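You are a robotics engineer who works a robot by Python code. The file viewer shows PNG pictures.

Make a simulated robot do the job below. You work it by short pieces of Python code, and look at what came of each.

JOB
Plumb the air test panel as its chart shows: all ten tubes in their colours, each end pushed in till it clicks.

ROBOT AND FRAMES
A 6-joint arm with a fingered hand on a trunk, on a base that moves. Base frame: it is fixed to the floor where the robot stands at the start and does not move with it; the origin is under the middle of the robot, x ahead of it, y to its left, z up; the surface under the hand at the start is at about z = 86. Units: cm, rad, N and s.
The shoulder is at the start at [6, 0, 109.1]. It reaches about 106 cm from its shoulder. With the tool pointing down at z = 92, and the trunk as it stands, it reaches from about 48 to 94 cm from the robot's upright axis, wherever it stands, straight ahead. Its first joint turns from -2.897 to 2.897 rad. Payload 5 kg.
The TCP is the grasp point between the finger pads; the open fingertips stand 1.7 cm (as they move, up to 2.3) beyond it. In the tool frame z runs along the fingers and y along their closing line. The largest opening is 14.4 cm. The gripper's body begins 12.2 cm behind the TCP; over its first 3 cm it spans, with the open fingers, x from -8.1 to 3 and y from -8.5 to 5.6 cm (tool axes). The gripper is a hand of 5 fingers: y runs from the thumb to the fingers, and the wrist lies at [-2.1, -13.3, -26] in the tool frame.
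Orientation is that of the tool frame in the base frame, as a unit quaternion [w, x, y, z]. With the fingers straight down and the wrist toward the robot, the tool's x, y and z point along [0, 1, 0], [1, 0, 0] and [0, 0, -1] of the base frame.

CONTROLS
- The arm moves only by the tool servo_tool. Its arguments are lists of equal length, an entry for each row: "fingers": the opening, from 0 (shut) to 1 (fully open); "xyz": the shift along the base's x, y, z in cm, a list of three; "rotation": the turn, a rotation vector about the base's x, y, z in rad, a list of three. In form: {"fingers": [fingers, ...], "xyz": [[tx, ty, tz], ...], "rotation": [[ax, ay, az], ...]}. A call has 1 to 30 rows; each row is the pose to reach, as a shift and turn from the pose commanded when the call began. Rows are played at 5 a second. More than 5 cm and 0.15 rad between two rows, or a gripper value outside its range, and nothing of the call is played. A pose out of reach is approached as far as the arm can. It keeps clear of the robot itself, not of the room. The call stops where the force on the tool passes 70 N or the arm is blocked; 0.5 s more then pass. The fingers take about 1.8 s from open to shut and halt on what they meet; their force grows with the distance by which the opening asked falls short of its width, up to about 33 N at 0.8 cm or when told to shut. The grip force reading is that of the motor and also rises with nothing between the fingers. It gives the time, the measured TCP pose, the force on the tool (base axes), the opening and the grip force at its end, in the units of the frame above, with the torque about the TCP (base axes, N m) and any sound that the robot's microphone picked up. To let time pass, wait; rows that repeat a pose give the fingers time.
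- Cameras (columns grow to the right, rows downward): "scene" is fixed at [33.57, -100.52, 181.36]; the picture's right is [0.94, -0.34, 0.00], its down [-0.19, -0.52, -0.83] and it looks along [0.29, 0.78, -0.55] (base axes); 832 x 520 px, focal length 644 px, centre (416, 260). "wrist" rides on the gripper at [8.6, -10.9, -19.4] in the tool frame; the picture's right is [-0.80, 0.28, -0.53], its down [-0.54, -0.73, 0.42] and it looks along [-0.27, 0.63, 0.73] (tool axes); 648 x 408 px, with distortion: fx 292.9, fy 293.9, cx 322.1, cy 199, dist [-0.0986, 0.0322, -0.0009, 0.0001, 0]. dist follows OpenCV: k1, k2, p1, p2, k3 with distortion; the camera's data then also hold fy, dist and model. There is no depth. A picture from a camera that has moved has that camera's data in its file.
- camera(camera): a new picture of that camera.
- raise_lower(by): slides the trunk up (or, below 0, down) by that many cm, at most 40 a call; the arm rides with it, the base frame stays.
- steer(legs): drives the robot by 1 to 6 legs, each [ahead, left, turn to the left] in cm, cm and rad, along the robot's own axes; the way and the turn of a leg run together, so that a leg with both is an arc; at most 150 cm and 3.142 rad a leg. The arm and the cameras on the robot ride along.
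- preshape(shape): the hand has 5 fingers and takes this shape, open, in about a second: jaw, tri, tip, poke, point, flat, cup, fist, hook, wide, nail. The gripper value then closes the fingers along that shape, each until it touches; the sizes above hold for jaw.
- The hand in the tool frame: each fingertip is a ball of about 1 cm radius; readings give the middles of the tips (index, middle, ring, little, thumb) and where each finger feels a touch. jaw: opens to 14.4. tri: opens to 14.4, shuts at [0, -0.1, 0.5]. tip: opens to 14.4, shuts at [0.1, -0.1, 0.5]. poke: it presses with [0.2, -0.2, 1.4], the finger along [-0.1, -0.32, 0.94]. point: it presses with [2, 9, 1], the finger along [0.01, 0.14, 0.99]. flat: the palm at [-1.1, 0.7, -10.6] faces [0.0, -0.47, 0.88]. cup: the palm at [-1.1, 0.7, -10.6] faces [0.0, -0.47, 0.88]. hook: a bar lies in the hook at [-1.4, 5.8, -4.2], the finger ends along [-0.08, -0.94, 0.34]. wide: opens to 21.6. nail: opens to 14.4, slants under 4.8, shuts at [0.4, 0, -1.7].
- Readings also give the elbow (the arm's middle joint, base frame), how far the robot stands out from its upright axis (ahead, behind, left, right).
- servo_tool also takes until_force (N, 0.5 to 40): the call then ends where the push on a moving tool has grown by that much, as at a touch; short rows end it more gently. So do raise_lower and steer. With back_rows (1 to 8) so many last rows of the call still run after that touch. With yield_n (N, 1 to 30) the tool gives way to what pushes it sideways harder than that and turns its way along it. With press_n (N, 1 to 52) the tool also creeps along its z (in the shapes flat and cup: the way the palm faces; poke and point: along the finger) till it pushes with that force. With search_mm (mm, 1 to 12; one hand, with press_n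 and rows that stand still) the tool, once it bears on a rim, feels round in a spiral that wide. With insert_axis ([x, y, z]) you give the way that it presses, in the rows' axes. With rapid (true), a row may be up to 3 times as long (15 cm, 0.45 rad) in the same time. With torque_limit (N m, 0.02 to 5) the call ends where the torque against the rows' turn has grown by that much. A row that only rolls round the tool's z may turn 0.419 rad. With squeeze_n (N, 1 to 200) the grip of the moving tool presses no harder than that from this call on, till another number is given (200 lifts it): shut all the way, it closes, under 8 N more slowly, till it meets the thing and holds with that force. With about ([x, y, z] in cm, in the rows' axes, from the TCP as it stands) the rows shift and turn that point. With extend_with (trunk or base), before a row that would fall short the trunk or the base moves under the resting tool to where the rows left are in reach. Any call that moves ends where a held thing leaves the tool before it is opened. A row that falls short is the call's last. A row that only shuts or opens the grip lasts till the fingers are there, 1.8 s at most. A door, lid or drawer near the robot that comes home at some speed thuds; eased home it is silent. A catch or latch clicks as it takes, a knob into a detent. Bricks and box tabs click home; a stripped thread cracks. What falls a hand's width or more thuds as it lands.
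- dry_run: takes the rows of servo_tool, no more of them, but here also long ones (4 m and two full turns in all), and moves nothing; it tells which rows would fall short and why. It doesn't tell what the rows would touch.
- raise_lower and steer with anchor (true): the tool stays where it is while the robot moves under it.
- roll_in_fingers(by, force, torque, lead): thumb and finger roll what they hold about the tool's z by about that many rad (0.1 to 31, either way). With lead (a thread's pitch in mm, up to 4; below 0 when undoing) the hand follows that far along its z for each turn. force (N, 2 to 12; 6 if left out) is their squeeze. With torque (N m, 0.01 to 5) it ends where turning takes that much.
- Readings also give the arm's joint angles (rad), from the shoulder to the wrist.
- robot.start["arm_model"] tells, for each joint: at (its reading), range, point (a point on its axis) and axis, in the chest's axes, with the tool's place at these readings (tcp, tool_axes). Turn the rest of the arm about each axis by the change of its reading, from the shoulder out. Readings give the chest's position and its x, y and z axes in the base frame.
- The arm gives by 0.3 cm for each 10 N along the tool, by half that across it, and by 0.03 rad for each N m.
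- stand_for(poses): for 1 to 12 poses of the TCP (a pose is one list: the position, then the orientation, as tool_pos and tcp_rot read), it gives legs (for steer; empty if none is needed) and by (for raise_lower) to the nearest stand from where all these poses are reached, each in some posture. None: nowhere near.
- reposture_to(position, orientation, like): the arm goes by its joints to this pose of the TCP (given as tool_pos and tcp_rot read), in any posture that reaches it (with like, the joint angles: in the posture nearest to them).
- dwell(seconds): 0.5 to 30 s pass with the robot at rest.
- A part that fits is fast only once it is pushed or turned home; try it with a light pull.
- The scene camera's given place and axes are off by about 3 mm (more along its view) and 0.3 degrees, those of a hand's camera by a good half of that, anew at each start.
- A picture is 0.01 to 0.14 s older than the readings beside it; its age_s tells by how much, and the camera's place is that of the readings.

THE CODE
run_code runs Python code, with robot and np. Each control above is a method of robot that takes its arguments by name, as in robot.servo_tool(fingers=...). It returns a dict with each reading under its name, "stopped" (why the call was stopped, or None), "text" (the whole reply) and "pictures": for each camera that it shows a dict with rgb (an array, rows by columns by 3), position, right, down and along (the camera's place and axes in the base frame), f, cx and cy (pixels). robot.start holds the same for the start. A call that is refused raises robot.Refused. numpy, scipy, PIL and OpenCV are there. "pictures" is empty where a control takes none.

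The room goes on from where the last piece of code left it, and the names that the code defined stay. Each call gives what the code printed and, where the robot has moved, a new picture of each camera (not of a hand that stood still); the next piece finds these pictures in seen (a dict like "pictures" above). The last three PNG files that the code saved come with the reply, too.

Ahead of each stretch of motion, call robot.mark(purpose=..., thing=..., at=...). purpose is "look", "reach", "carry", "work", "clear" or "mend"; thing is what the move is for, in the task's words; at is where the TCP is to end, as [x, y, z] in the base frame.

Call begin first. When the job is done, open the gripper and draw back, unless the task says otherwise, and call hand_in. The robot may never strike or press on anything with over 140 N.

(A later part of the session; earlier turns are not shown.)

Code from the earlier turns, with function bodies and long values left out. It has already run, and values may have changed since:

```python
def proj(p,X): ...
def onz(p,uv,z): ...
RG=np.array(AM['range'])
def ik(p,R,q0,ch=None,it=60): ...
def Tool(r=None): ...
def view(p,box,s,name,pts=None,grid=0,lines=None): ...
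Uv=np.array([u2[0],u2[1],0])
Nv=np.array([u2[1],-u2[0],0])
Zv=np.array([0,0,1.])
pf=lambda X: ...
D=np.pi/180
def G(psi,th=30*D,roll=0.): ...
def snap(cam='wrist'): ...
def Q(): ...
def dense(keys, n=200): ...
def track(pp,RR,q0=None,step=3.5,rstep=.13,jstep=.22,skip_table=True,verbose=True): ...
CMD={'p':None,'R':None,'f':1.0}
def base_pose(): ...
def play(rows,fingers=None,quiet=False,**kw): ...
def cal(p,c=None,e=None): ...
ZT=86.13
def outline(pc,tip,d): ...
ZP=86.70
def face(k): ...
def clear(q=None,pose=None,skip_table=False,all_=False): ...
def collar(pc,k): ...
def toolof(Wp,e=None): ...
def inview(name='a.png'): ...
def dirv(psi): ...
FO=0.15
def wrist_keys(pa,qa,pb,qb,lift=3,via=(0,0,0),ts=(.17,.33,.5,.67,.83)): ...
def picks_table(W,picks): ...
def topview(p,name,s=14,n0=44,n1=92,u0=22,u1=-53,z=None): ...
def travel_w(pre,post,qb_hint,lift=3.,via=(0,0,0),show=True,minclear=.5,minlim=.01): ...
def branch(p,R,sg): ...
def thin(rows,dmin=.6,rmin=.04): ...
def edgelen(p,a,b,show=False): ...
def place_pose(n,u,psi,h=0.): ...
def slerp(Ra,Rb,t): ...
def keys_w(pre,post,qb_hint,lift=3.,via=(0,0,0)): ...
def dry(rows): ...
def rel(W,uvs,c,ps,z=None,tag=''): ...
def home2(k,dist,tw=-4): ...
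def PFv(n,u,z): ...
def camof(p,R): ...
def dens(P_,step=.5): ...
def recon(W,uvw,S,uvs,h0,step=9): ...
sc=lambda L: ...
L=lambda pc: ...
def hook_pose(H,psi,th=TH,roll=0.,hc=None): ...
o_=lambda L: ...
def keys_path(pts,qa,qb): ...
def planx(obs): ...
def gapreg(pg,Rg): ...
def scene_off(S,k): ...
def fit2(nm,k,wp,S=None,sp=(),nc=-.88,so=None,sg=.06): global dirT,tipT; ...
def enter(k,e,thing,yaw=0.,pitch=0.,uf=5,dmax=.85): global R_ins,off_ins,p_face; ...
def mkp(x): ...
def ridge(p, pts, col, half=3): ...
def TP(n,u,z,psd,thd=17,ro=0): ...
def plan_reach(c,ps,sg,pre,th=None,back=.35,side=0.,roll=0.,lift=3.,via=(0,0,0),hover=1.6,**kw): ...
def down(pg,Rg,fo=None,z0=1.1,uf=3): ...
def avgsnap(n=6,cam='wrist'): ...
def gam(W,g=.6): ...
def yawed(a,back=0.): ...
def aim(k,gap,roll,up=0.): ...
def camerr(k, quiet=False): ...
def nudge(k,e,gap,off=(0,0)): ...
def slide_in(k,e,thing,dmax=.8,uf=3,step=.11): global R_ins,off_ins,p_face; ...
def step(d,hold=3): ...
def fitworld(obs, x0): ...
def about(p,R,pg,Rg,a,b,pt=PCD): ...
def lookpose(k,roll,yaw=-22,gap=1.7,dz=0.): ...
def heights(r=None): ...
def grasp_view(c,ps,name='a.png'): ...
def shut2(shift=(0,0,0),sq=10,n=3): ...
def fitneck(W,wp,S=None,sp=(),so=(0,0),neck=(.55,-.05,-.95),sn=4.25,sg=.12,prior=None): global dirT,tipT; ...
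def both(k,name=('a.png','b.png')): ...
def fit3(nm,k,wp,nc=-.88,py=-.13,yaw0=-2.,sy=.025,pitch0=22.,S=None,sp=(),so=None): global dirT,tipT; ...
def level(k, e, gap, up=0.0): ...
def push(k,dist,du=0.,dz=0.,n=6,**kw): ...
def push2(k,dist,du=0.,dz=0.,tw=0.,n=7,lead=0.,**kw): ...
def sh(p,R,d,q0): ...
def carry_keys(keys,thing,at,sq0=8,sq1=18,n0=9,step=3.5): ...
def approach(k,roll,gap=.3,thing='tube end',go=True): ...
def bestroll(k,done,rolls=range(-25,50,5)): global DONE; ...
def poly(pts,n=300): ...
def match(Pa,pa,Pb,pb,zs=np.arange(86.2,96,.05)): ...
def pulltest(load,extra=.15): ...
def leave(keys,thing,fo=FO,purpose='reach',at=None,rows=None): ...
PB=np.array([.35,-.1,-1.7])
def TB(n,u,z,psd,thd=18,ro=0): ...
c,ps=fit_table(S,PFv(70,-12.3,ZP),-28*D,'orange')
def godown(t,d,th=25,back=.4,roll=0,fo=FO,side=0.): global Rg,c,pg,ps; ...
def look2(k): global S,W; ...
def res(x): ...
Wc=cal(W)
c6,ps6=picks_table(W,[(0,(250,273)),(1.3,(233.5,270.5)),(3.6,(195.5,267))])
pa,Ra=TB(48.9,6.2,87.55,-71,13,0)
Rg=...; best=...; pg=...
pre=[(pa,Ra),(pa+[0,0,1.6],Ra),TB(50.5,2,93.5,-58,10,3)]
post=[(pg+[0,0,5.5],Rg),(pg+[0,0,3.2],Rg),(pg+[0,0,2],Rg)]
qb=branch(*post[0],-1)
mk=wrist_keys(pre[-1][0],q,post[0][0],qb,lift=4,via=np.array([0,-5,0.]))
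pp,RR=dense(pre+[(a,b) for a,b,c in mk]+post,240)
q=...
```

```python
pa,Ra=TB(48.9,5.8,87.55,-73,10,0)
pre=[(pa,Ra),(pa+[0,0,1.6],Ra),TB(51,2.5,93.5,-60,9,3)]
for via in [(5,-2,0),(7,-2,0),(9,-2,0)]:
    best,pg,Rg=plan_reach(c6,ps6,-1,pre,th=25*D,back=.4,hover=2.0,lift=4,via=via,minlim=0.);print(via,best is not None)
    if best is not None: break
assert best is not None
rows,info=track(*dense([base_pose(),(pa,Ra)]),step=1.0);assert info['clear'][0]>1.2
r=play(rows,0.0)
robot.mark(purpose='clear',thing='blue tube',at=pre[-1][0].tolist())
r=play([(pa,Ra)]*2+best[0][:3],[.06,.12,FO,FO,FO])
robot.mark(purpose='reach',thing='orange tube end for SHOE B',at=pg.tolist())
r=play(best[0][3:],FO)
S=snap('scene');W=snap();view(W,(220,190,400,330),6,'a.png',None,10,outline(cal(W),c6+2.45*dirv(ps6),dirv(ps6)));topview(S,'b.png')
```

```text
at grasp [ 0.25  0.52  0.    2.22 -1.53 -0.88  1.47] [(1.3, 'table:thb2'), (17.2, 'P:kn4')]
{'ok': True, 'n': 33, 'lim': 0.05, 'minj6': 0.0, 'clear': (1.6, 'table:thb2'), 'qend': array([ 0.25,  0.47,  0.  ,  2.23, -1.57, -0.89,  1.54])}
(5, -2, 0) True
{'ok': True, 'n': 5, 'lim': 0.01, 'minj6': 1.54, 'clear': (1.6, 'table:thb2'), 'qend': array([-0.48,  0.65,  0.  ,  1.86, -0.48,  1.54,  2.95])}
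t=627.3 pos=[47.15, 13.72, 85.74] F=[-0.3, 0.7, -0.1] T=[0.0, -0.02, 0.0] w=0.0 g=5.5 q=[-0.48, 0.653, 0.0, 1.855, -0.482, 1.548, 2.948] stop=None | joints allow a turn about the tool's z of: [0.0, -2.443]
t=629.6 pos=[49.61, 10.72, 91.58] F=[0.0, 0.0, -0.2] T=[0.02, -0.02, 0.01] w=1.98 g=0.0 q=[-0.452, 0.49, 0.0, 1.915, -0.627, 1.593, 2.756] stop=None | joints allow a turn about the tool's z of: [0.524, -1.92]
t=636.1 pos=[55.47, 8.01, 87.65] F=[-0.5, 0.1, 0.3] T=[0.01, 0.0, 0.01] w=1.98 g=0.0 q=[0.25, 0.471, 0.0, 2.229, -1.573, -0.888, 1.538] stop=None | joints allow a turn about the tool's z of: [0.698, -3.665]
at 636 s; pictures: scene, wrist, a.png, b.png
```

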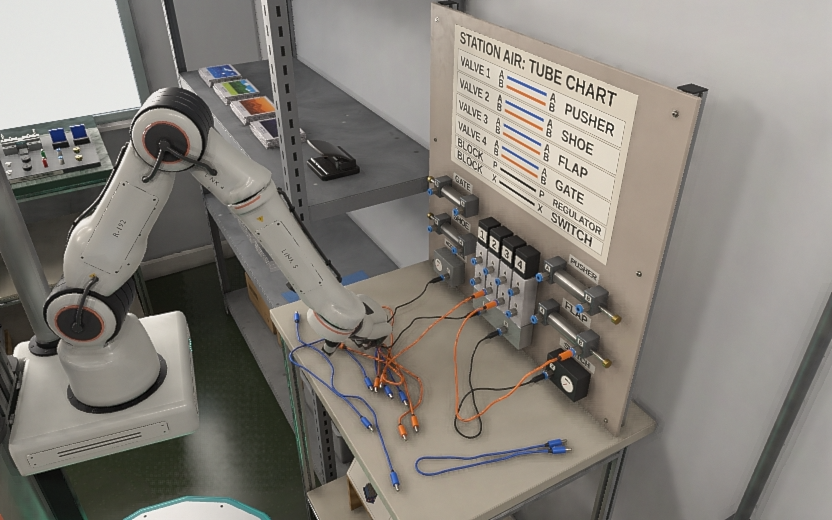

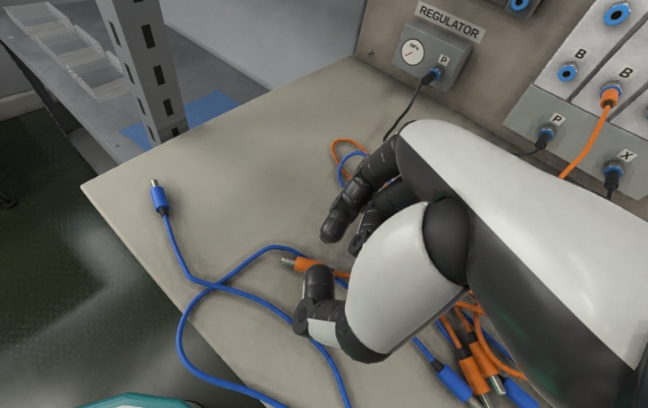

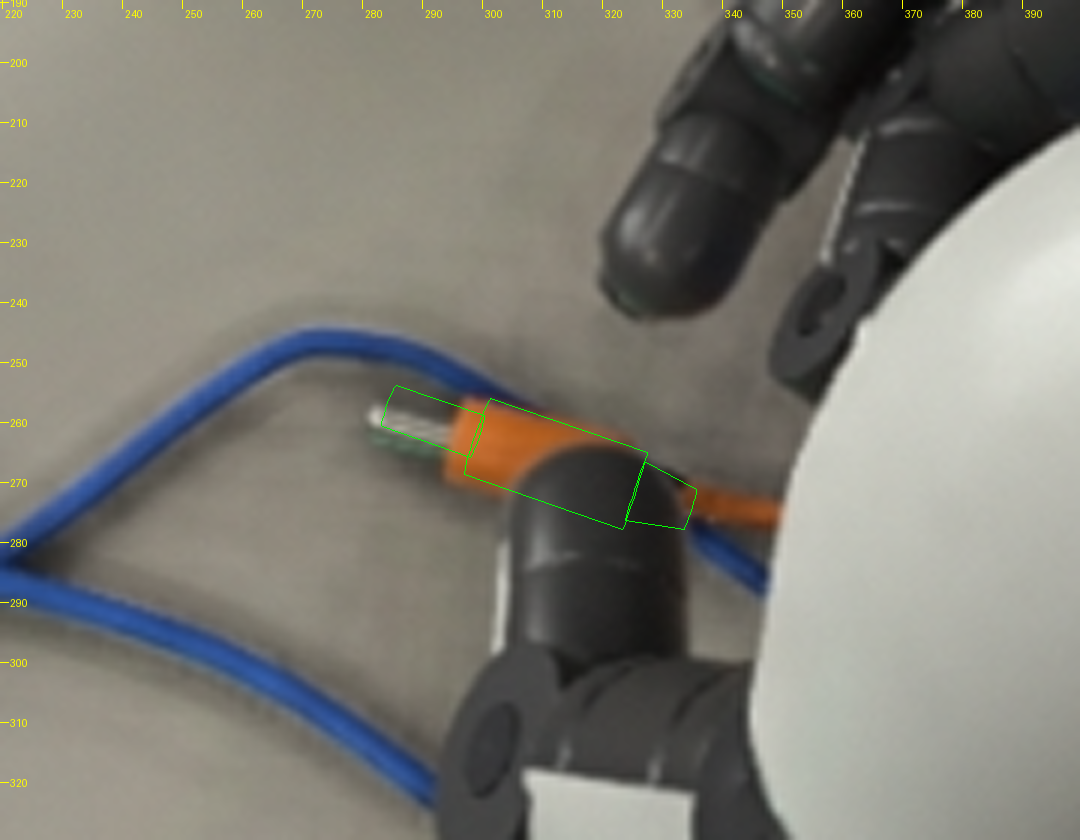

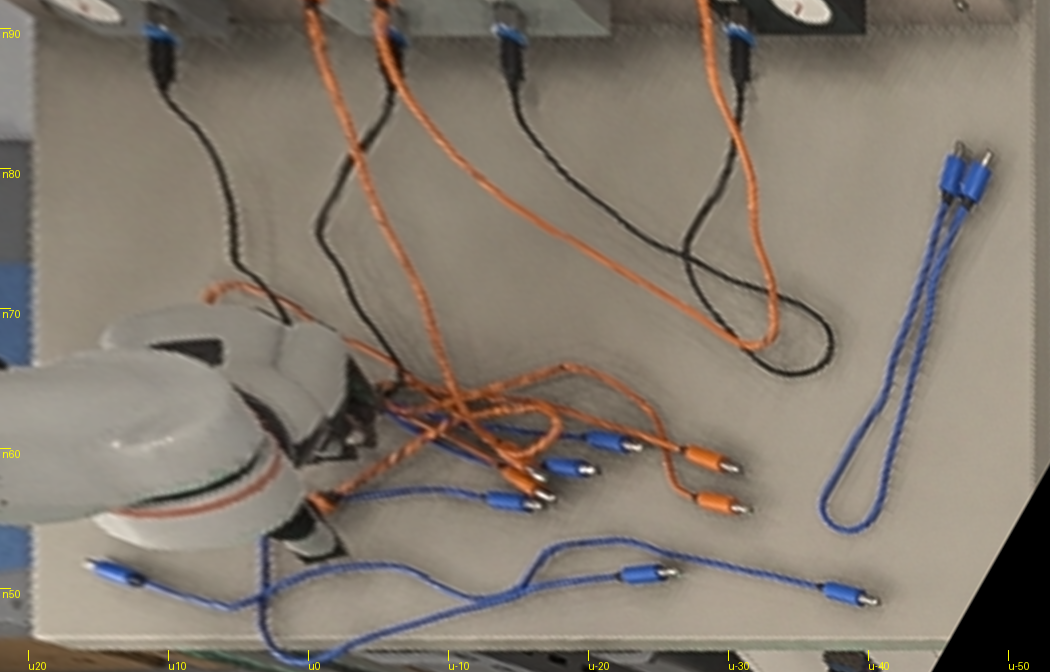

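```python
W2=cal(W);W1=Wc
obs=[(W1,0,(249.6,270.9),.6),(W1,1.3,(233.3,270.1),.6),(W1,3.6,(196.6,265.7),.6),(W1,4.4,(184.1,263.8),.6),(W2,0,(281,261),.6),(W2,1.3,(295.3,263.5),.6),(W2,4.4,(335,273),.7)]
t,d=fitworld(obs,[*(c6+2.45*dirv(ps6)),ps6,0])
picks_table(W,[(0,(281,261)),(1.3,(295.3,263.5)),(4.4,(335,273))])
for uv in [(270,246.5),(285,248.5),(300,255),(337,280),(347,288)]: X=onz(W2,uv,ZT+.22);print(uv,'along %.2f left %.2f'%((X-t)@d,(X-t)@np.cross(Zv,d)))
view(W,(260,230,360,300),12,'a.png',None,10,outline(W2,t,d))
```

```text
tip [54.57  1.27 86.43] centre [55.66 -0.9  86.73] psi,pitch down [126.    6.9] res [ 1.7  0.1 -1.5 -1.5  2.6  0.1  2.6  1.1  3.3 -0.3  4.4  1.5 -0.8 -0.2]
plug [55.    8.35 86.7 ] psi 129.8 scale 1.05
(270, 246.5) along 1.48 left -0.97
(285, 248.5) along 0.21 left -1.19
(300, 255) along -1.18 left -1.00
(337, 280) along -4.72 left 0.26
(347, 288) along -5.66 left 0.70
at 636 s; pictures: a.png
```

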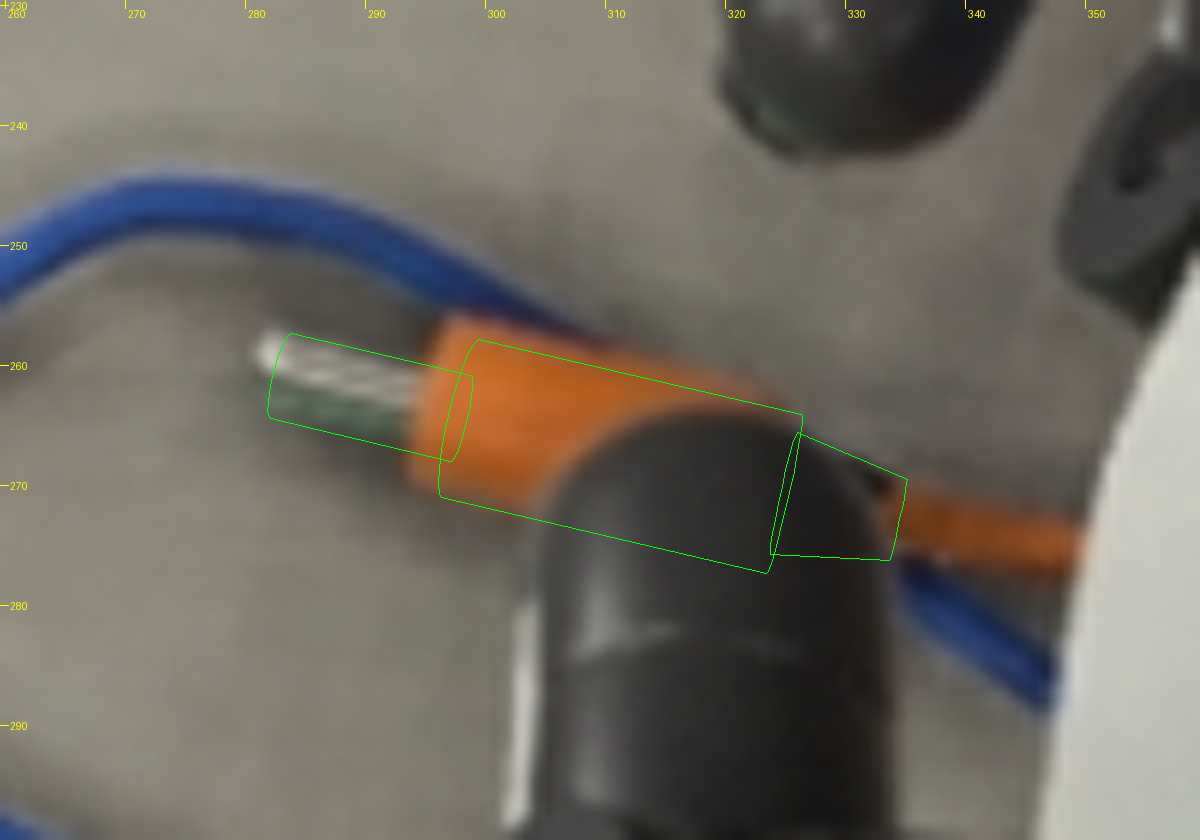

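```python
obs=[(W1,0,(249.6,270.9),2.5),(W1,1.3,(233.3,270.1),2.5),(W1,3.6,(196.6,265.7),2.5),(W1,4.4,(184.1,263.8),2.5),(W2,0,(281,261),.5),(W2,1.3,(295.3,263.2),.5),(W2,4.4,(334.5,273),.7)]
t,d=fitworld(obs,[*t,ps6,0])
W=godown(t,d,th=27,back=.4)
```

```text
tip [54.45  1.36 86.55] centre [55.58 -0.8  86.79] psi,pitch down [127.1   5.6] res [ 1.3 -0.6  0.5 -0.8  1.4 -0.1  1.4  0.3  0.5 -0.9  2.1  1.7 -2.1 -1. ]
cmd-cam [-0.04  0.03 -0.06]
t=639.7 pos=[55.05, 8.11, 85.54] F=[-1.1, 0.1, 1.1] T=[-0.02, -0.03, -0.03] w=2.02 g=0.0 q=[0.255, 0.562, 0.0, 2.171, -1.595, -0.942, 1.522] stop=stopped in row 8: the force on the tool changed by as much as was asked; the commanded pose now lies on the row's line, as far along as the tool got | touch: [[-0.27, 1.43, -0.79], -, -, -, -] | joints allow a turn about the tool's z of: [0.698, -3.665] | stopped in row 8: the force on the tool changed by as much as was asked; the commanded pose now lies on the row's line, as far along as the tool got
ball heights [1.07, 1.22]
centre in tool [ 0.81 -0.02 -1.  ] dir [ 0.84 -0.01  0.54] back 0.41 [[0.39, 2.11, -1.62], [-1.16, -0.52, -6.74], [-3.55, -1.01, -7.79], [-5.2, -1.16, -8.73], [0.36, -2.21, -1.81]]
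at 640 s; pictures: scene, wrist, a.png
```

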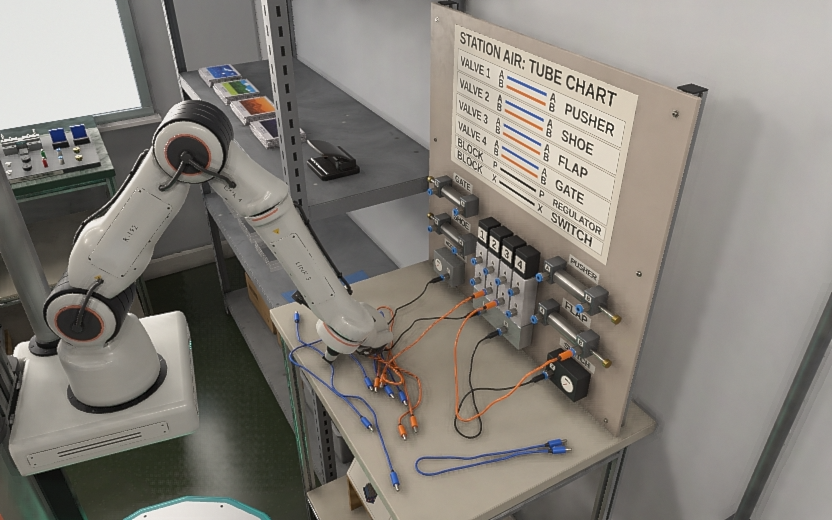

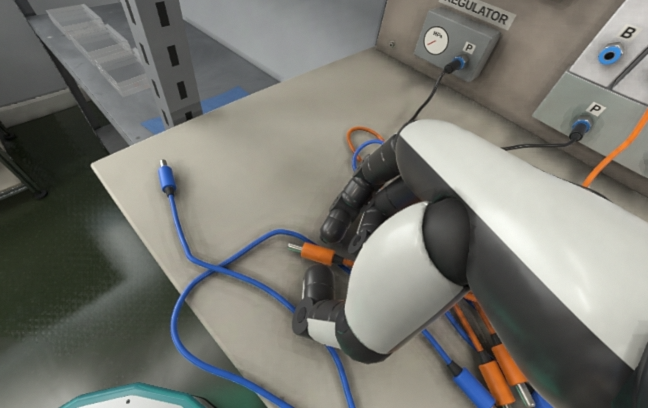

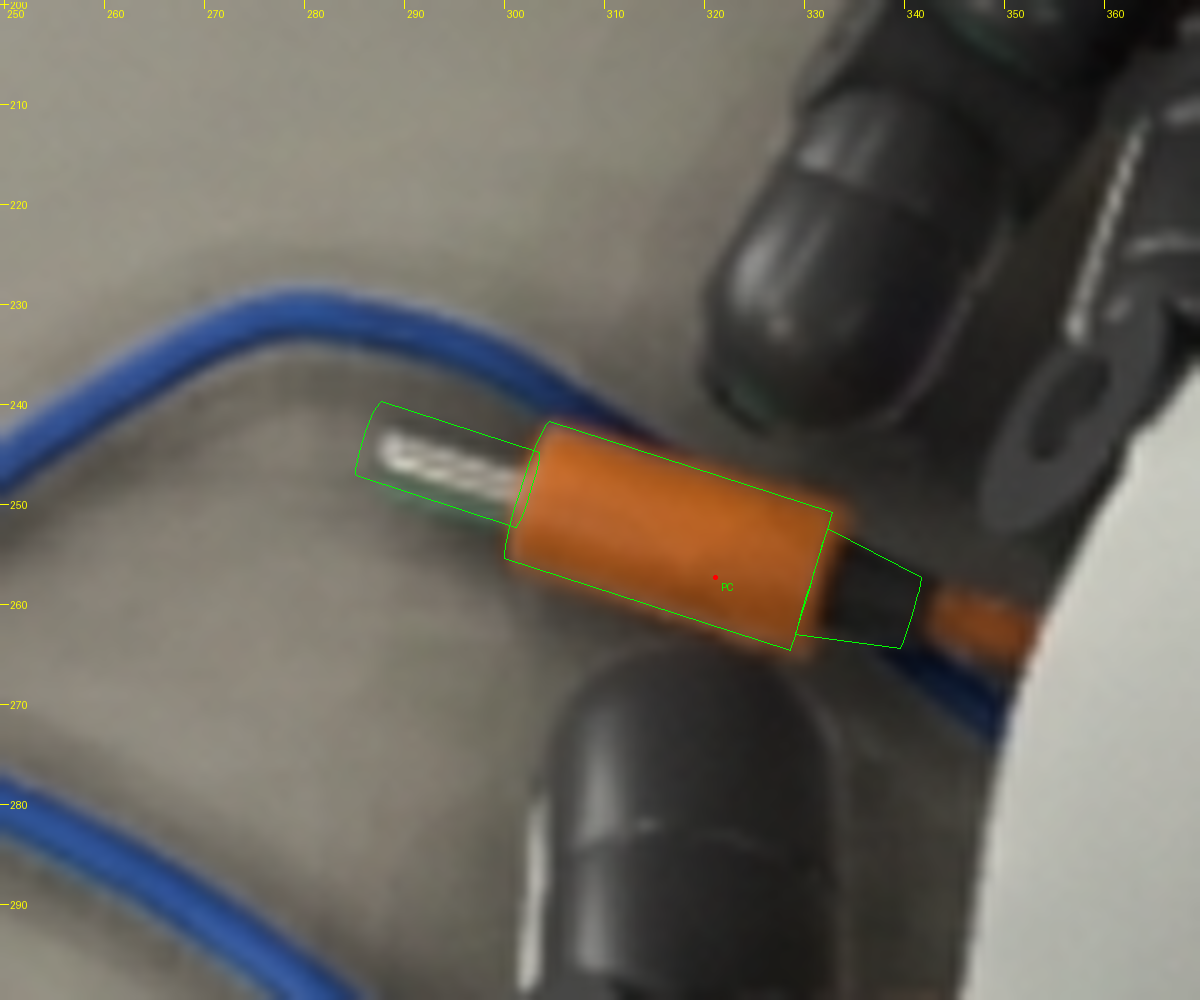

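```python
p,R=base_pose();R2=G(ps,23*D,0);p2=p+R@PB-R2@PB-.06*dirv(ps)
r=play([(p2,R2)],FO,quiet=True)
r=shut2(shift=(0,0,0),sq=6,n=2)
W=inview('a.png')
```

```text
t=642.4 pos=[55.18, 7.84, 85.33] F=[-1.0, 0.7, 2.8] T=[0.02, -0.01, -0.02] w=0.75 g=5.7 q=[0.234, 0.532, 0.0, 2.196, -1.593, -0.88, 1.464] stop=None | mean force: [-0.15, -0.38, 3.14] | touch: [[0.41, 0.54, -1.48], -, -, -, [0.12, -0.79, -1.35]] | joints allow a turn about the tool's z of: [0.698, -3.491]
[[0.47, 1.25, -1.6], [-1.13, -0.49, -8.15], [-3.5, -0.98, -9.13], [-5.21, -0.82, -9.93], [0.31, -1.57, -1.85]]
at 642 s; pictures: scene, wrist, a.png
```

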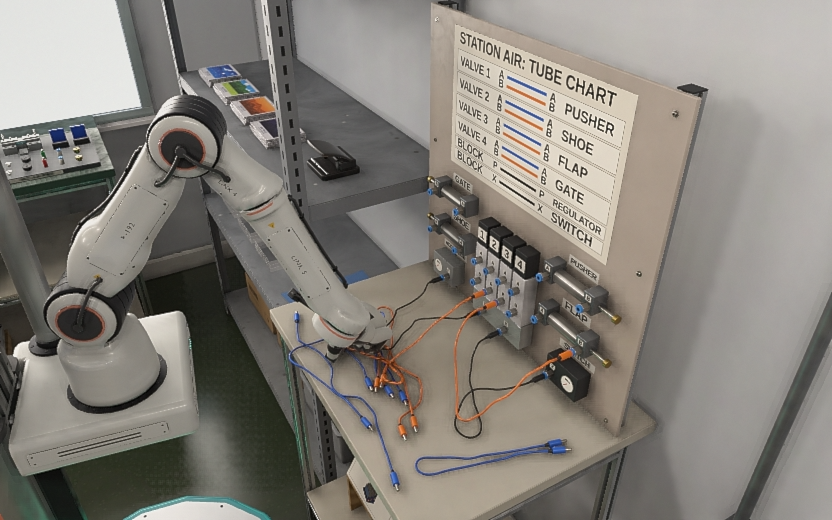

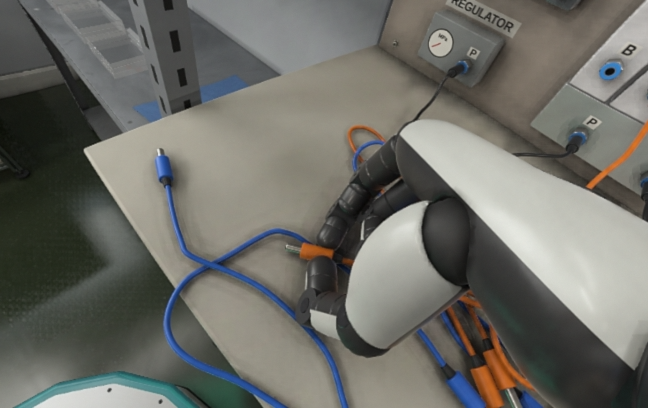

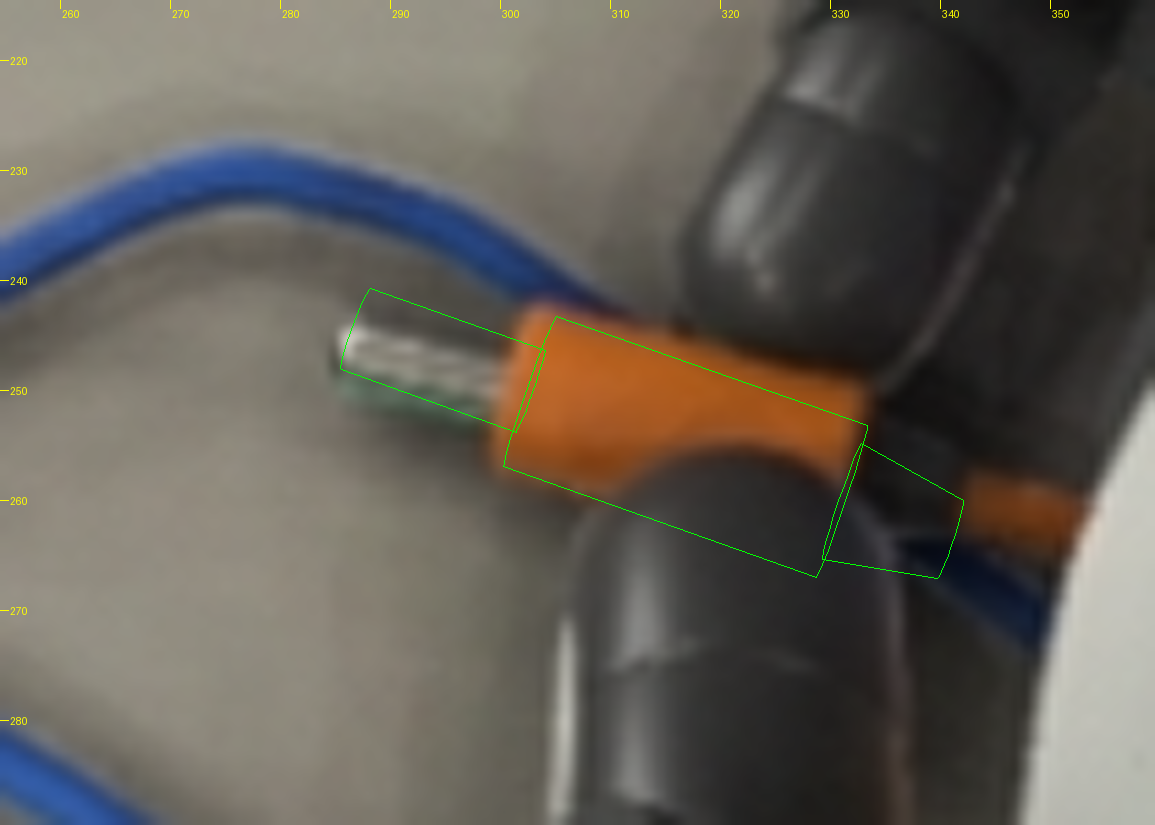

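```python
k='shoeB';tipT=np.array([2.9,-.25,.05]);dirT=np.array([np.cos(26*D),0,np.sin(26*D)])
p,R=Tool()
for ro in (15,20,25):
    q=branch(*aim(k,-1.7,ro),1);print(ro,q.round(2),clear(q,skip_table=True,all_=True)[:4])
    q=branch(*lookpose(k,ro,yaw=-27,gap=3.8),1);print('  look',q.round(2),clear(q,skip_table=True,all_=True)[:2])
ro=20
pre=[(p,R),(p+[0,0,1.2],R),(p+[0.3,0,3.2],R),(p+[1.2,0,6],R)]
lp=lookpose(k,ro,yaw=-27,gap=3.8);post=[(lp[0]-4*Nv-1*Uv,lp[1]),lp]
qb=branch(*post[0],1)
for via in [(0,0,0),(0,-3,0),(3,-3,0)]:
    best=travel_w(pre,post,qb,lift=1,via=via)
    if best: break
for pp_,R_ in best[0][::2]:
    dd=R_@dirT;print(pf(pp_+R_@tipT).round(1),'head %.0f pitch %.0f'%(np.arctan2(dd[1],dd[0])/D,np.arcsin(dd[2])/D))
```

```text
15 [-0.48  0.63  0.    1.43 -0.94  1.11  2.14] [(2.4, 'parts:idx'), (2.6, 'gateB:thb3'), (3.2, 'shoeB:idx2'), (3.4, 'shoeA:pip')]
  look [-0.58  0.69  0.    1.34 -1.02  1.51  2.44] [(-0.6, 'post:fa3'), (4.7, 'board:palm2')]
20 [-0.45  0.61  0.    1.45 -0.83  1.04  2.11] [(2.2, 'gateB:thb3'), (2.4, 'parts:idx'), (3.1, 'shoeA:pip'), (3.2, 'shoeB:idx2')]
  look [-0.56  0.63  0.    1.41 -0.93  1.38  2.5 ] [(0.8, 'post:fa4'), (5.3, 'board:palm2')]
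25 [-0.42  0.59  0.    1.47 -0.71  0.97  2.07] [(1.9, 'gateB:thb3'), (2.4, 'parts:idx'), (3.0, 'shoeA:pip'), (3.2, 'shoeB:idx2')]
  look [-0.54  0.59  0.    1.48 -0.85  1.26  2.54] [(1.4, 'post:fa4'), (5.7, 'shoeB:thb')]
{'ok': True, 'n': 26, 'lim': 0.22, 'minj6': 0.01, 'clear': (-1.6, 'post:wrist'), 'qend': array([-0.56,  0.63,  0.  ,  1.41, -0.93,  1.38,  2.5 ])}
{'ok': True, 'n': 26, 'lim': 0.2, 'minj6': 0.0, 'clear': (-1.2, 'post:wrist'), 'qend': array([-0.56,  0.63,  0.  ,  1.41, -0.93,  1.38,  2.5 ])}
{'ok': True, 'n': 26, 'lim': 0.27, 'minj6': 0.0, 'clear': (-0.7, 'post:wrist'), 'qend': array([-0.56,  0.63,  0.  ,  1.41, -0.93,  1.38,  2.5 ])}
Traceback (most recent call last):
  File "code340", line 13, in <module>
    for pp_,R_ in best[0][::2]:
                  ~~~~^^^
TypeError: 'NoneType' object is not subscriptable
at 642 s; pictures: none, as the robot has not moved
```

```python
ro=20
lp=lookpose(k,ro,yaw=-24,gap=4.2);lp=(lp[0]-3*Uv,lp[1]);post=[(lp[0]-3.5*Nv-2.5*Uv,lp[1]),lp]
qb=branch(*post[0],1)
for via in [(0,0,0),(0,-3,0),(3,-3,0)]:
    best=travel_w(pre,post,qb,lift=1,via=via,minclear=1.2)
    if best: break
for pp_,R_ in best[0][::2]:
    dd=R_@dirT;print(pf(pp_+R_@tipT).round(1),'head %.0f pitch %.0f'%(np.arctan2(dd[1],dd[0])/D,np.arcsin(dd[2])/D))
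```

```text
{'ok': True, 'n': 25, 'lim': 0.22, 'minj6': 0.0, 'clear': (1.0, 'table:thb2'), 'qend': array([-0.51,  0.57,  0.  ,  1.51, -0.92,  1.29,  2.47])}
{'ok': True, 'n': 25, 'lim': 0.2, 'minj6': 0.0, 'clear': (1.0, 'table:thb2'), 'qend': array([-0.51,  0.57,  0.  ,  1.51, -0.92,  1.29,  2.47])}
{'ok': True, 'n': 25, 'lim': 0.27, 'minj6': 0.0, 'clear': (1.0, 'table:thb2'), 'qend': array([-0.51,  0.57,  0.  ,  1.51, -0.92,  1.29,  2.47])}
Traceback (most recent call last):
  File "code341", line 7, in <module>
    for pp_,R_ in best[0][::2]:
                  ~~~~^^^
TypeError: 'NoneType' object is not subscriptable
at 642 s; pictures: none, as the robot has not moved
```

```python
best=travel_w(pre,post,qb,lift=1,via=(0,-1,0),minclear=.9)
for pp_,R_ in best[0][::2]:
    dd=R_@dirT;print(pf(pp_+R_@tipT).round(1),'head %.0f pitch %.0f'%(np.arctan2(dd[1],dd[0])/D,np.arcsin(dd[2])/D))
robot.mark(purpose='carry',thing='orange tube end to SHOE B',at=aim(k,0,ro)[0].tolist());CMD['p']=None
rows=[(p+[0,0,.6],R),(p+[0,0,1.6],R),(p+[.25,0,3],R),(p+[.6,0,4.2],R)]
r=play(rows,0.0,squeeze_n=8)
W=inview('a.png');S=snap('scene');view(S,(280,280,440,420),6,'b.png',None,10)
```

```text
{'ok': True, 'n': 25, 'lim': 0.21, 'minj6': 0.0, 'clear': (1.0, 'table:thb2'), 'qend': array([-0.51,  0.57,  0.  ,  1.51, -0.92,  1.29,  2.47])}
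[54.3  0.9 88.1] head 128 pitch -3
[56.6  0.8 93.4] head 123 pitch -3
[58.5  1.5 94.2] head 109 pitch -4
[60.9  2.1 95.3] head 95 pitch -4
[63.5  2.6 96.6] head 81 pitch -4
[65.9  3.  97.7] head 67 pitch -3
[68.3  3.3 98.9] head 54 pitch -2
[70.7  3.6 99.9] head 39 pitch -0
[ 72.7   3.8 100.8] head 25 pitch 1
[ 74.5   4.  101.5] head 11 pitch 1
[ 75.5   3.8 102.1] head -3 pitch 1
[ 77.8   4.8 102.5] head -15 pitch -0
[ 80.7   6.9 102.5] head -15 pitch -0
t=643.7 pos=[55.72, 7.94, 89.64] F=[0.9, -0.5, 0.3] T=[-0.03, 0.02, 0.0] w=0.48 g=8.2 q=[0.23, 0.435, 0.0, 2.194, -1.679, -0.913, 1.611] stop=None | touch: [[0.37, 0.4, -1.42], -, -, -, [0.2, -0.71, -1.64]] | joints allow a turn about the tool's z of: [0.698, -3.665]
at 644 s; pictures: scene, wrist, a.png, b.png
```

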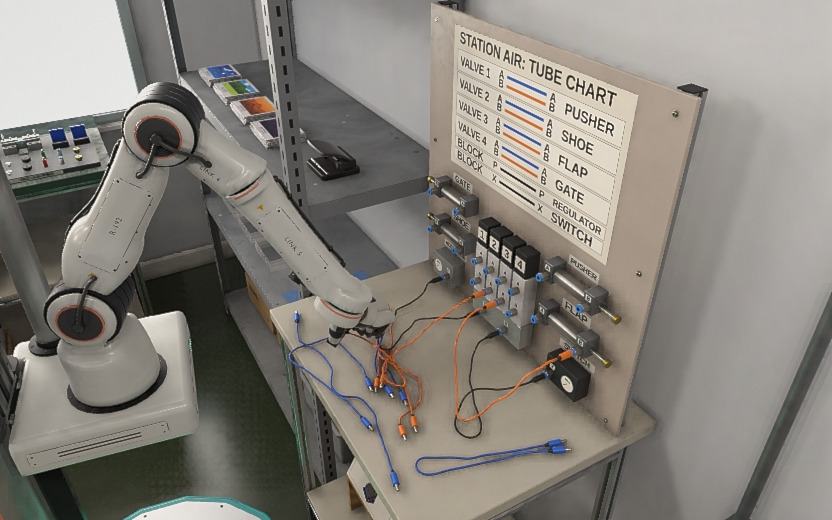

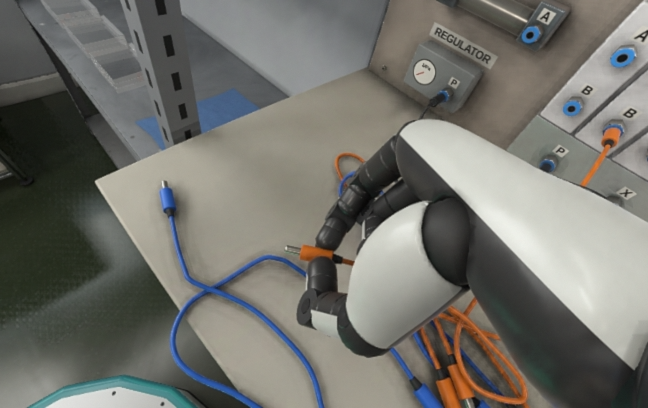

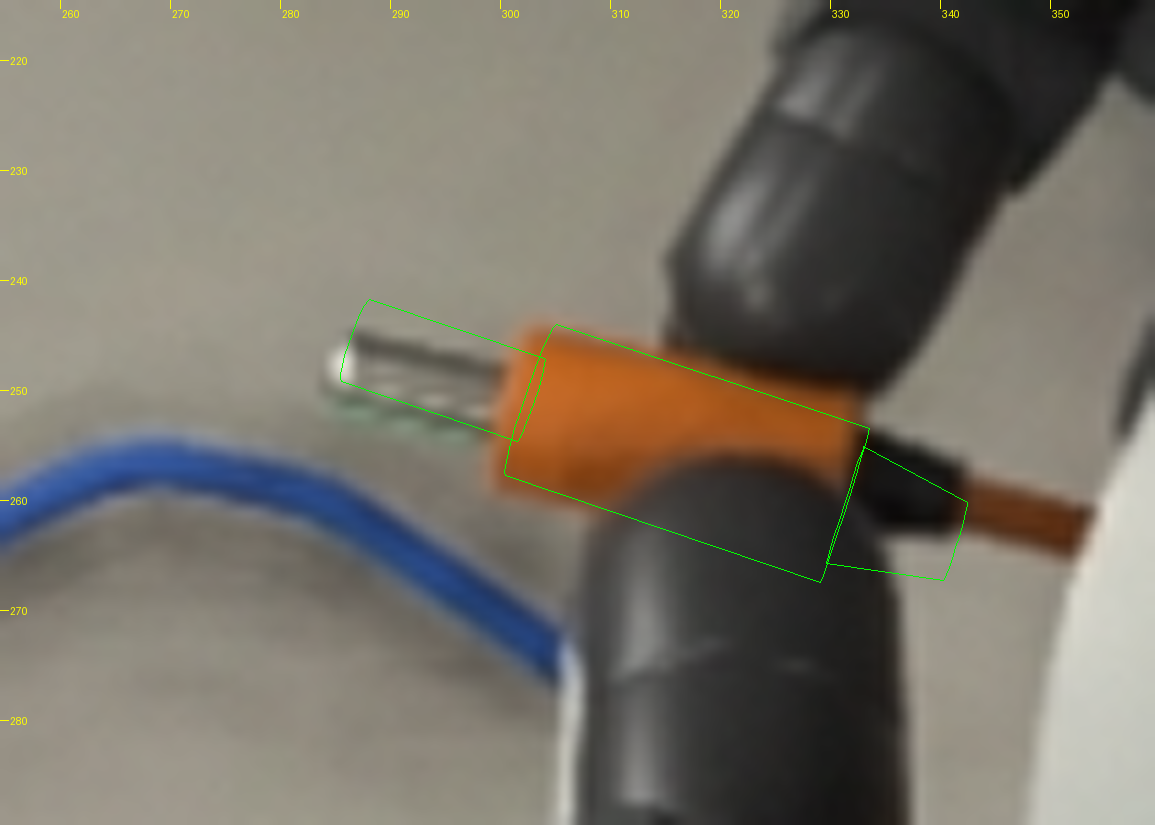

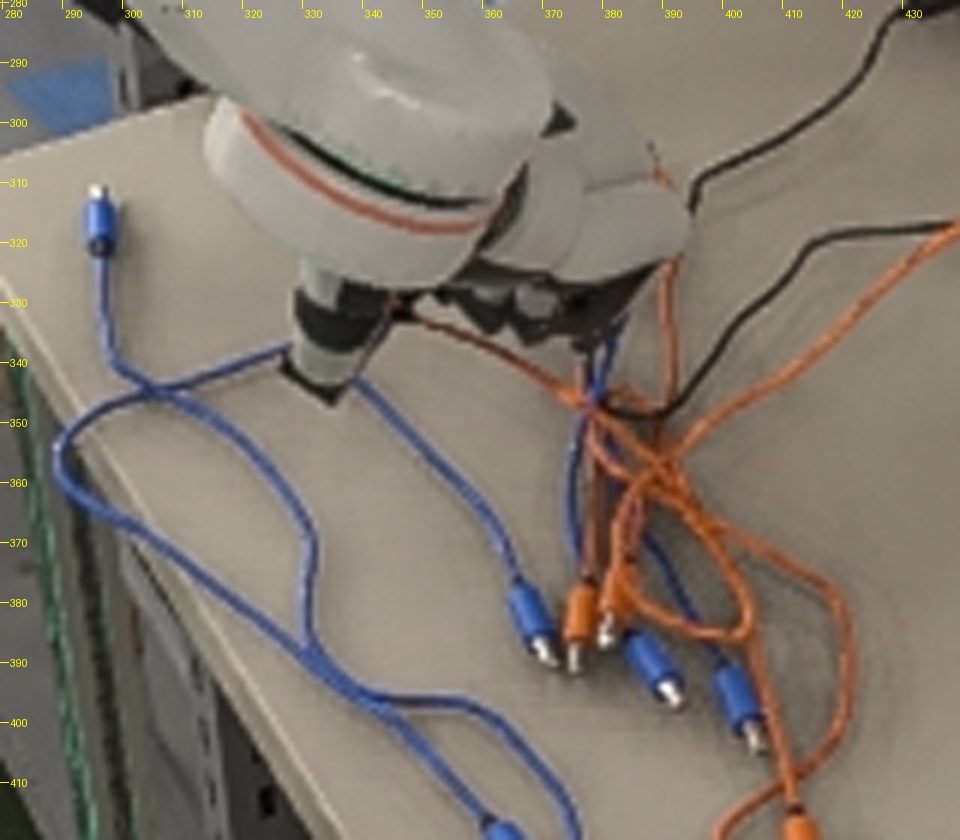

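```python
p,R=base_pose();pre=[(p,R),(p+[.7,0,2],R)]
best=travel_w(pre,post,qb,lift=1,via=(0,-1,0),minclear=1.2)
rows=best[0]
r=play(rows[:5],0.0,quiet=True);r=play(rows[5:],0.0,squeeze_n=18)
look2(k)
```

```text
{'ok': True, 'n': 24, 'lim': 0.21, 'minj6': 0.0, 'clear': (2.8, 'post:fa4'), 'qend': array([-0.51,  0.57,  0.  ,  1.51, -0.92,  1.29,  2.47])}
t=649.9 pos=[76.17, 21.02, 101.1] F=[0.3, -0.1, -1.0] T=[0.02, -0.01, 0.02] w=0.36 g=18.1 q=[-0.51, 0.574, 0.0, 1.508, -0.925, 1.292, 2.471] stop=None | touch: [[0.25, 0.5, -1.34], -, -, -, [0.28, -0.71, -1.43]] | joints allow a turn about the tool's z of: [1.571, -1.745]
[[0.43, 1.07, -1.59], [-1.21, -0.31, -8.3], [-3.5, -0.65, -9.34], [-5.2, -0.79, -9.97], [0.15, -1.49, -1.82]]
at 650 s; pictures: scene, wrist, a.png, b.png
```

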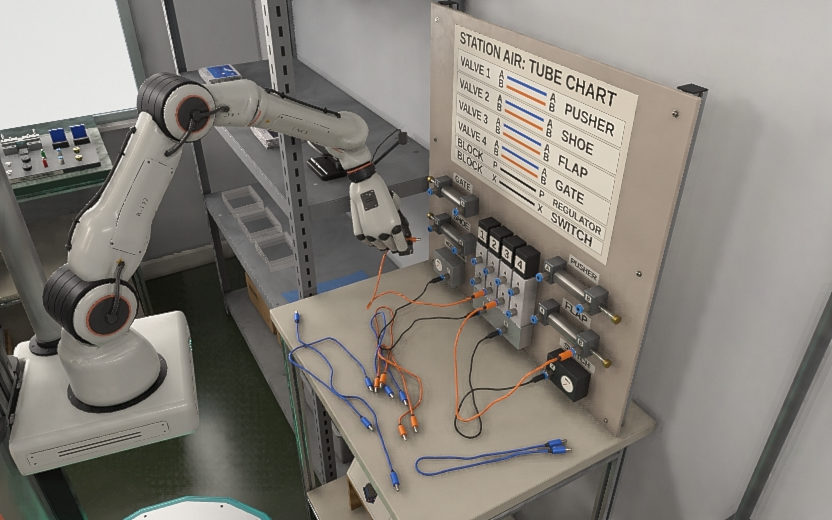

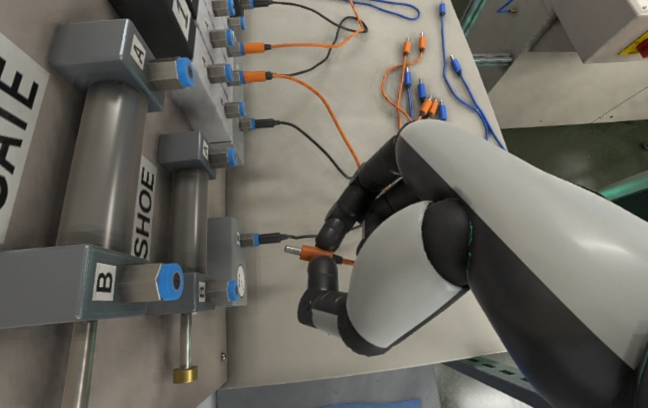

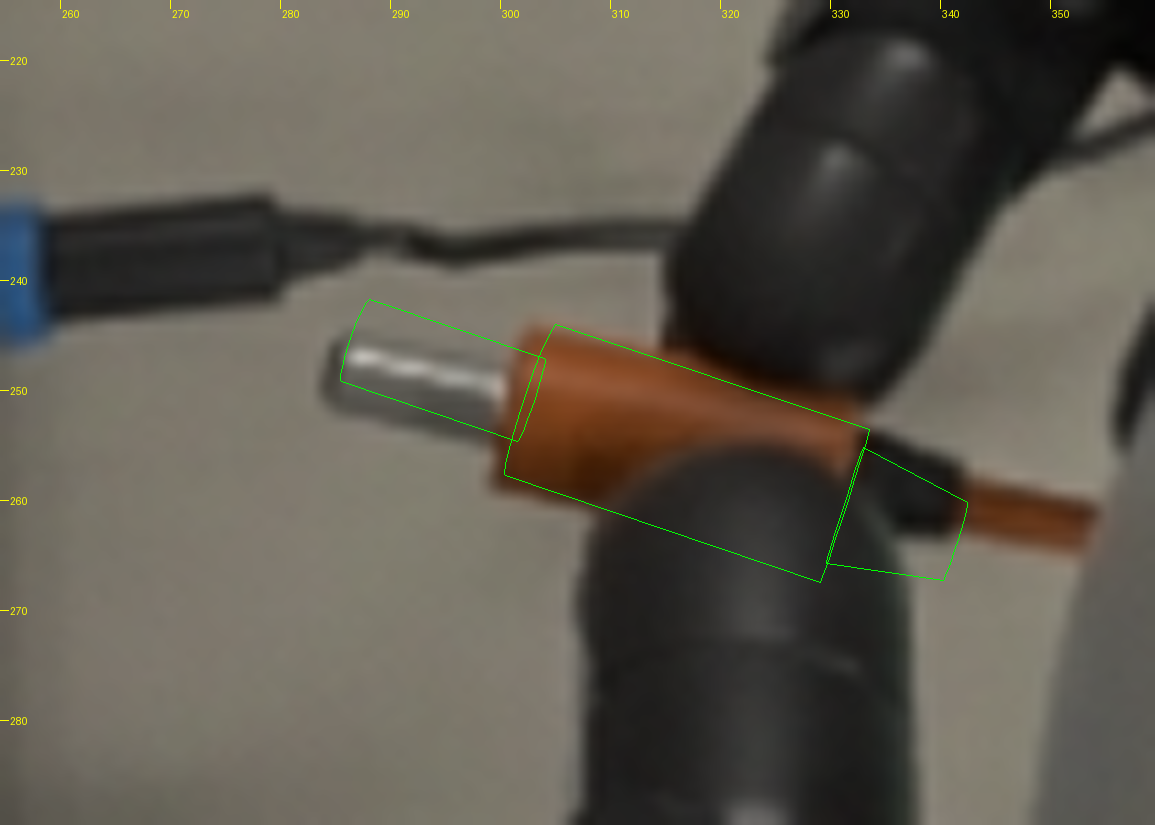

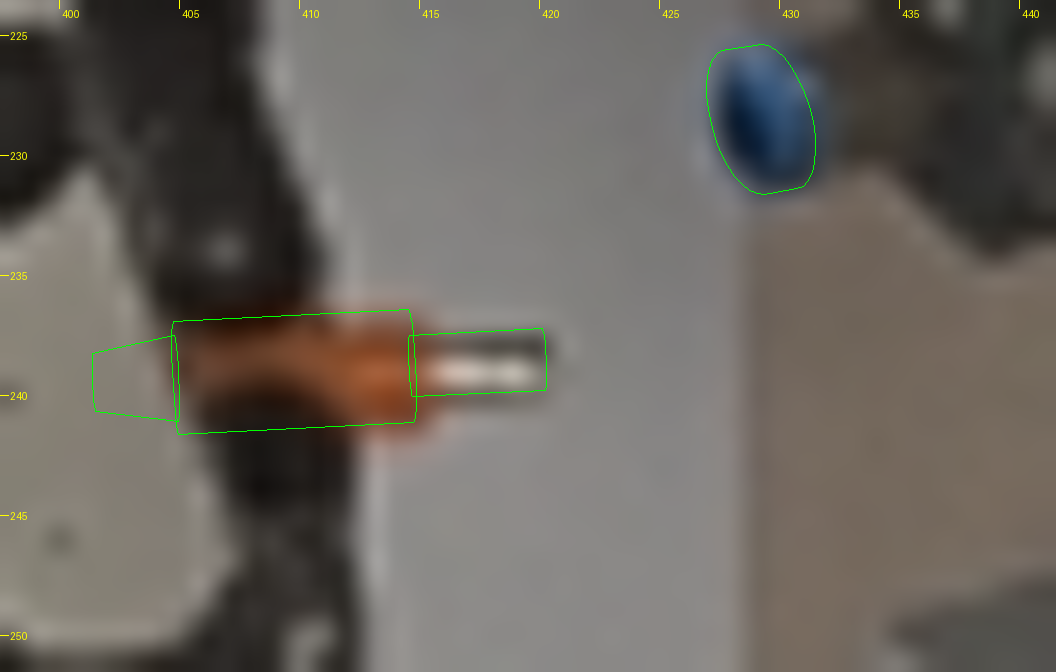

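```python
fit3('a',k,[(0,(284.3,248.2)),(1.3,(300.5,251.7)),(4.4,(341.8,260.2))],sy=.08,S=S,sp=[(0,(420.5,239.0)),(1.3,(415.2,239.3))],py=-.2,nc=-1.1,pitch0=28,yaw0=-5)
for ro_ in (15,20): approach(k,ro_,go=False)
```

```text
tip [ 2.83 -0.35  0.42] pitch,yaw [32.67 -3.8 ] pinch [ 0.4  -0.15 -1.13] res [ 1.9  0.5  1.7  0.4 -3.  -0.1  0.9 -0.8  0.5 -1.3  0.4  1.1 -0.6  0.3  0.3]
model px tip [285.06 248.41] front [301.17 251.87] end [340.6  260.16]
tip rel port (n,u,z) [-3.88 -2.8  -0.28] dir yaw,pitch [-18.28  -4.94]
at full depth [-0.51  0.62  0.    1.48 -1.03  1.08  2.37] [(2.6, 'parts:thb'), (2.8, 'post:fa4'), (3.4, 'gateB:thb3'), (3.4, 'shoeB:idx2')]
{'ok': True, 'n': 6, 'lim': 0.53, 'minj6': 1.06, 'clear': (1.7, 'post:fa4'), 'qend': array([-0.52,  0.57,  0.  ,  1.56, -1.04,  1.06,  2.41])}
at full depth [-0.48  0.6   0.    1.51 -0.93  1.    2.35] [(2.6, 'parts:thb'), (2.9, 'gateB:thb3'), (3.4, 'shoeB:idx2'), (4.1, 'shoeA:pip')]
{'ok': True, 'n': 6, 'lim': 0.53, 'minj6': 0.98, 'clear': (2.7, 'post:fa4'), 'qend': array([-0.49,  0.55,  0.  ,  1.58, -0.94,  0.98,  2.39])}
at 650 s; pictures: b.png, a.png
```

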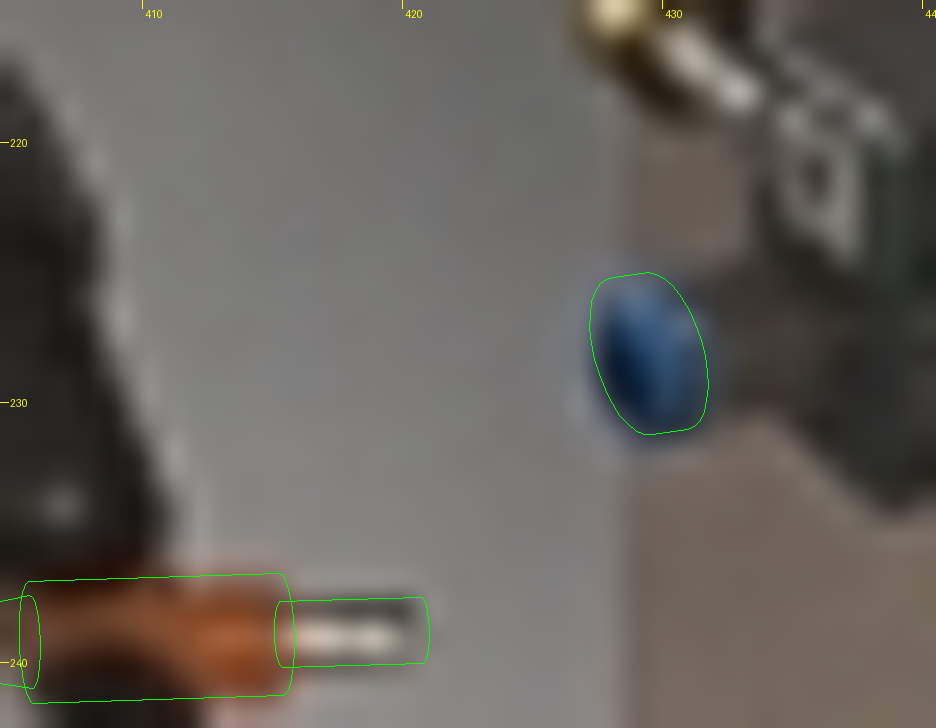

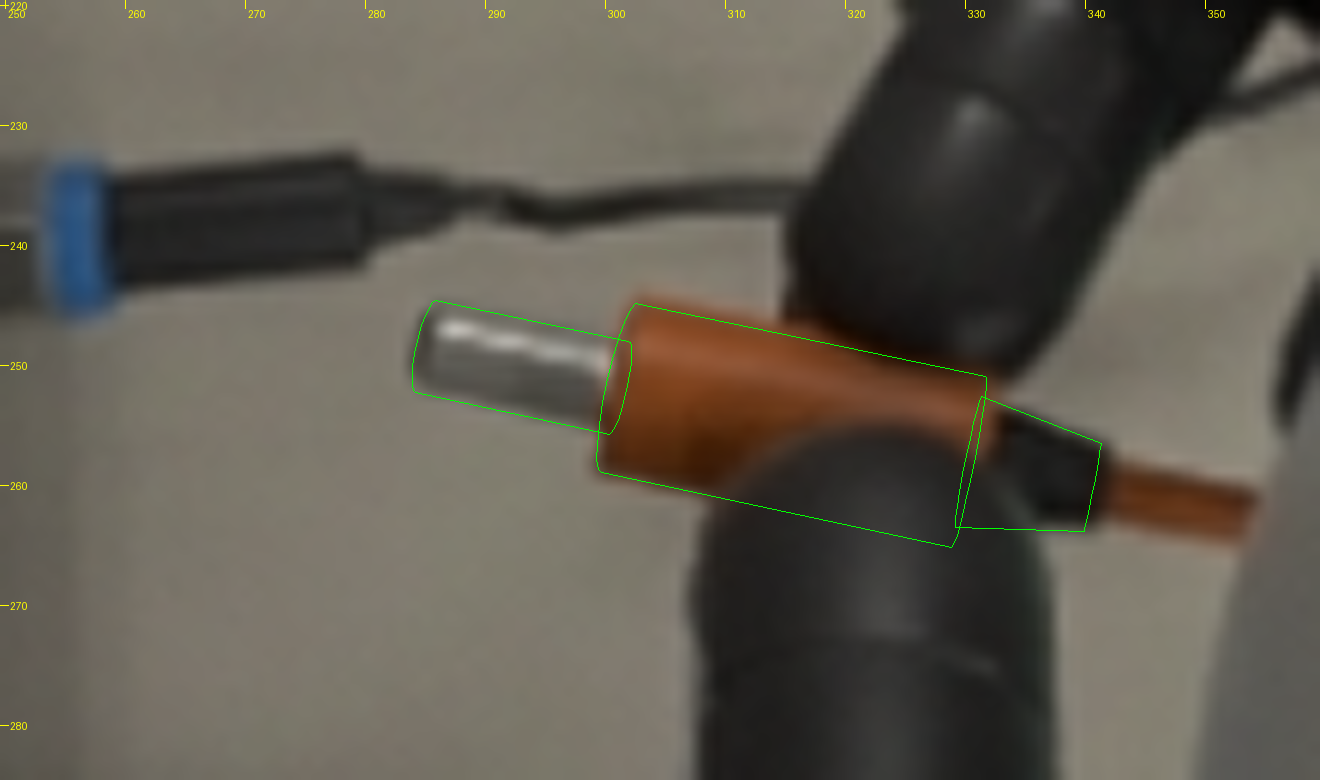

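```python
e,W=approach(k,20)
S=snap('scene');T=toolof(W);u=proj(cal(S),face(k));view(S,(u[0]-24,u[1]-14,u[0]+12,u[1]+14),26,'b.png',None,5,outline(cal(S),T[0]+T[1]@tipT,T[1]@dirT)+collar(cal(S),k))
```

```text
at full depth [-0.48  0.6   0.    1.51 -0.93  1.    2.35] [(2.6, 'parts:thb'), (2.9, 'gateB:thb3'), (3.4, 'shoeB:idx2'), (4.1, 'shoeA:pip')]
{'ok': True, 'n': 6, 'lim': 0.53, 'minj6': 0.98, 'clear': (2.7, 'post:fa4'), 'qend': array([-0.49,  0.55,  0.  ,  1.58, -0.94,  0.98,  2.39])}
t=655.0 pos=[79.14, 23.69, 101.3] F=[0.2, 0.6, -0.1] T=[-0.02, 0.03, 0.0] w=0.34 g=18.3 q=[-0.492, 0.548, 0.0, 1.581, -0.939, 0.993, 2.389] stop=None | touch: [[0.28, 0.36, -1.39], -, -, -, [0.29, -0.7, -1.38]] | joints allow a turn about the tool's z of: [2.269, -1.047]
tip rel port [-0.29  0.06 -0.01] yaw,pitch [-0.3 -0.1] collar px [-0.4 -0.1] 0.88 reading [-0.32  0.17 -0.05]
at 656 s; pictures: scene, wrist, a.png, b.png
```

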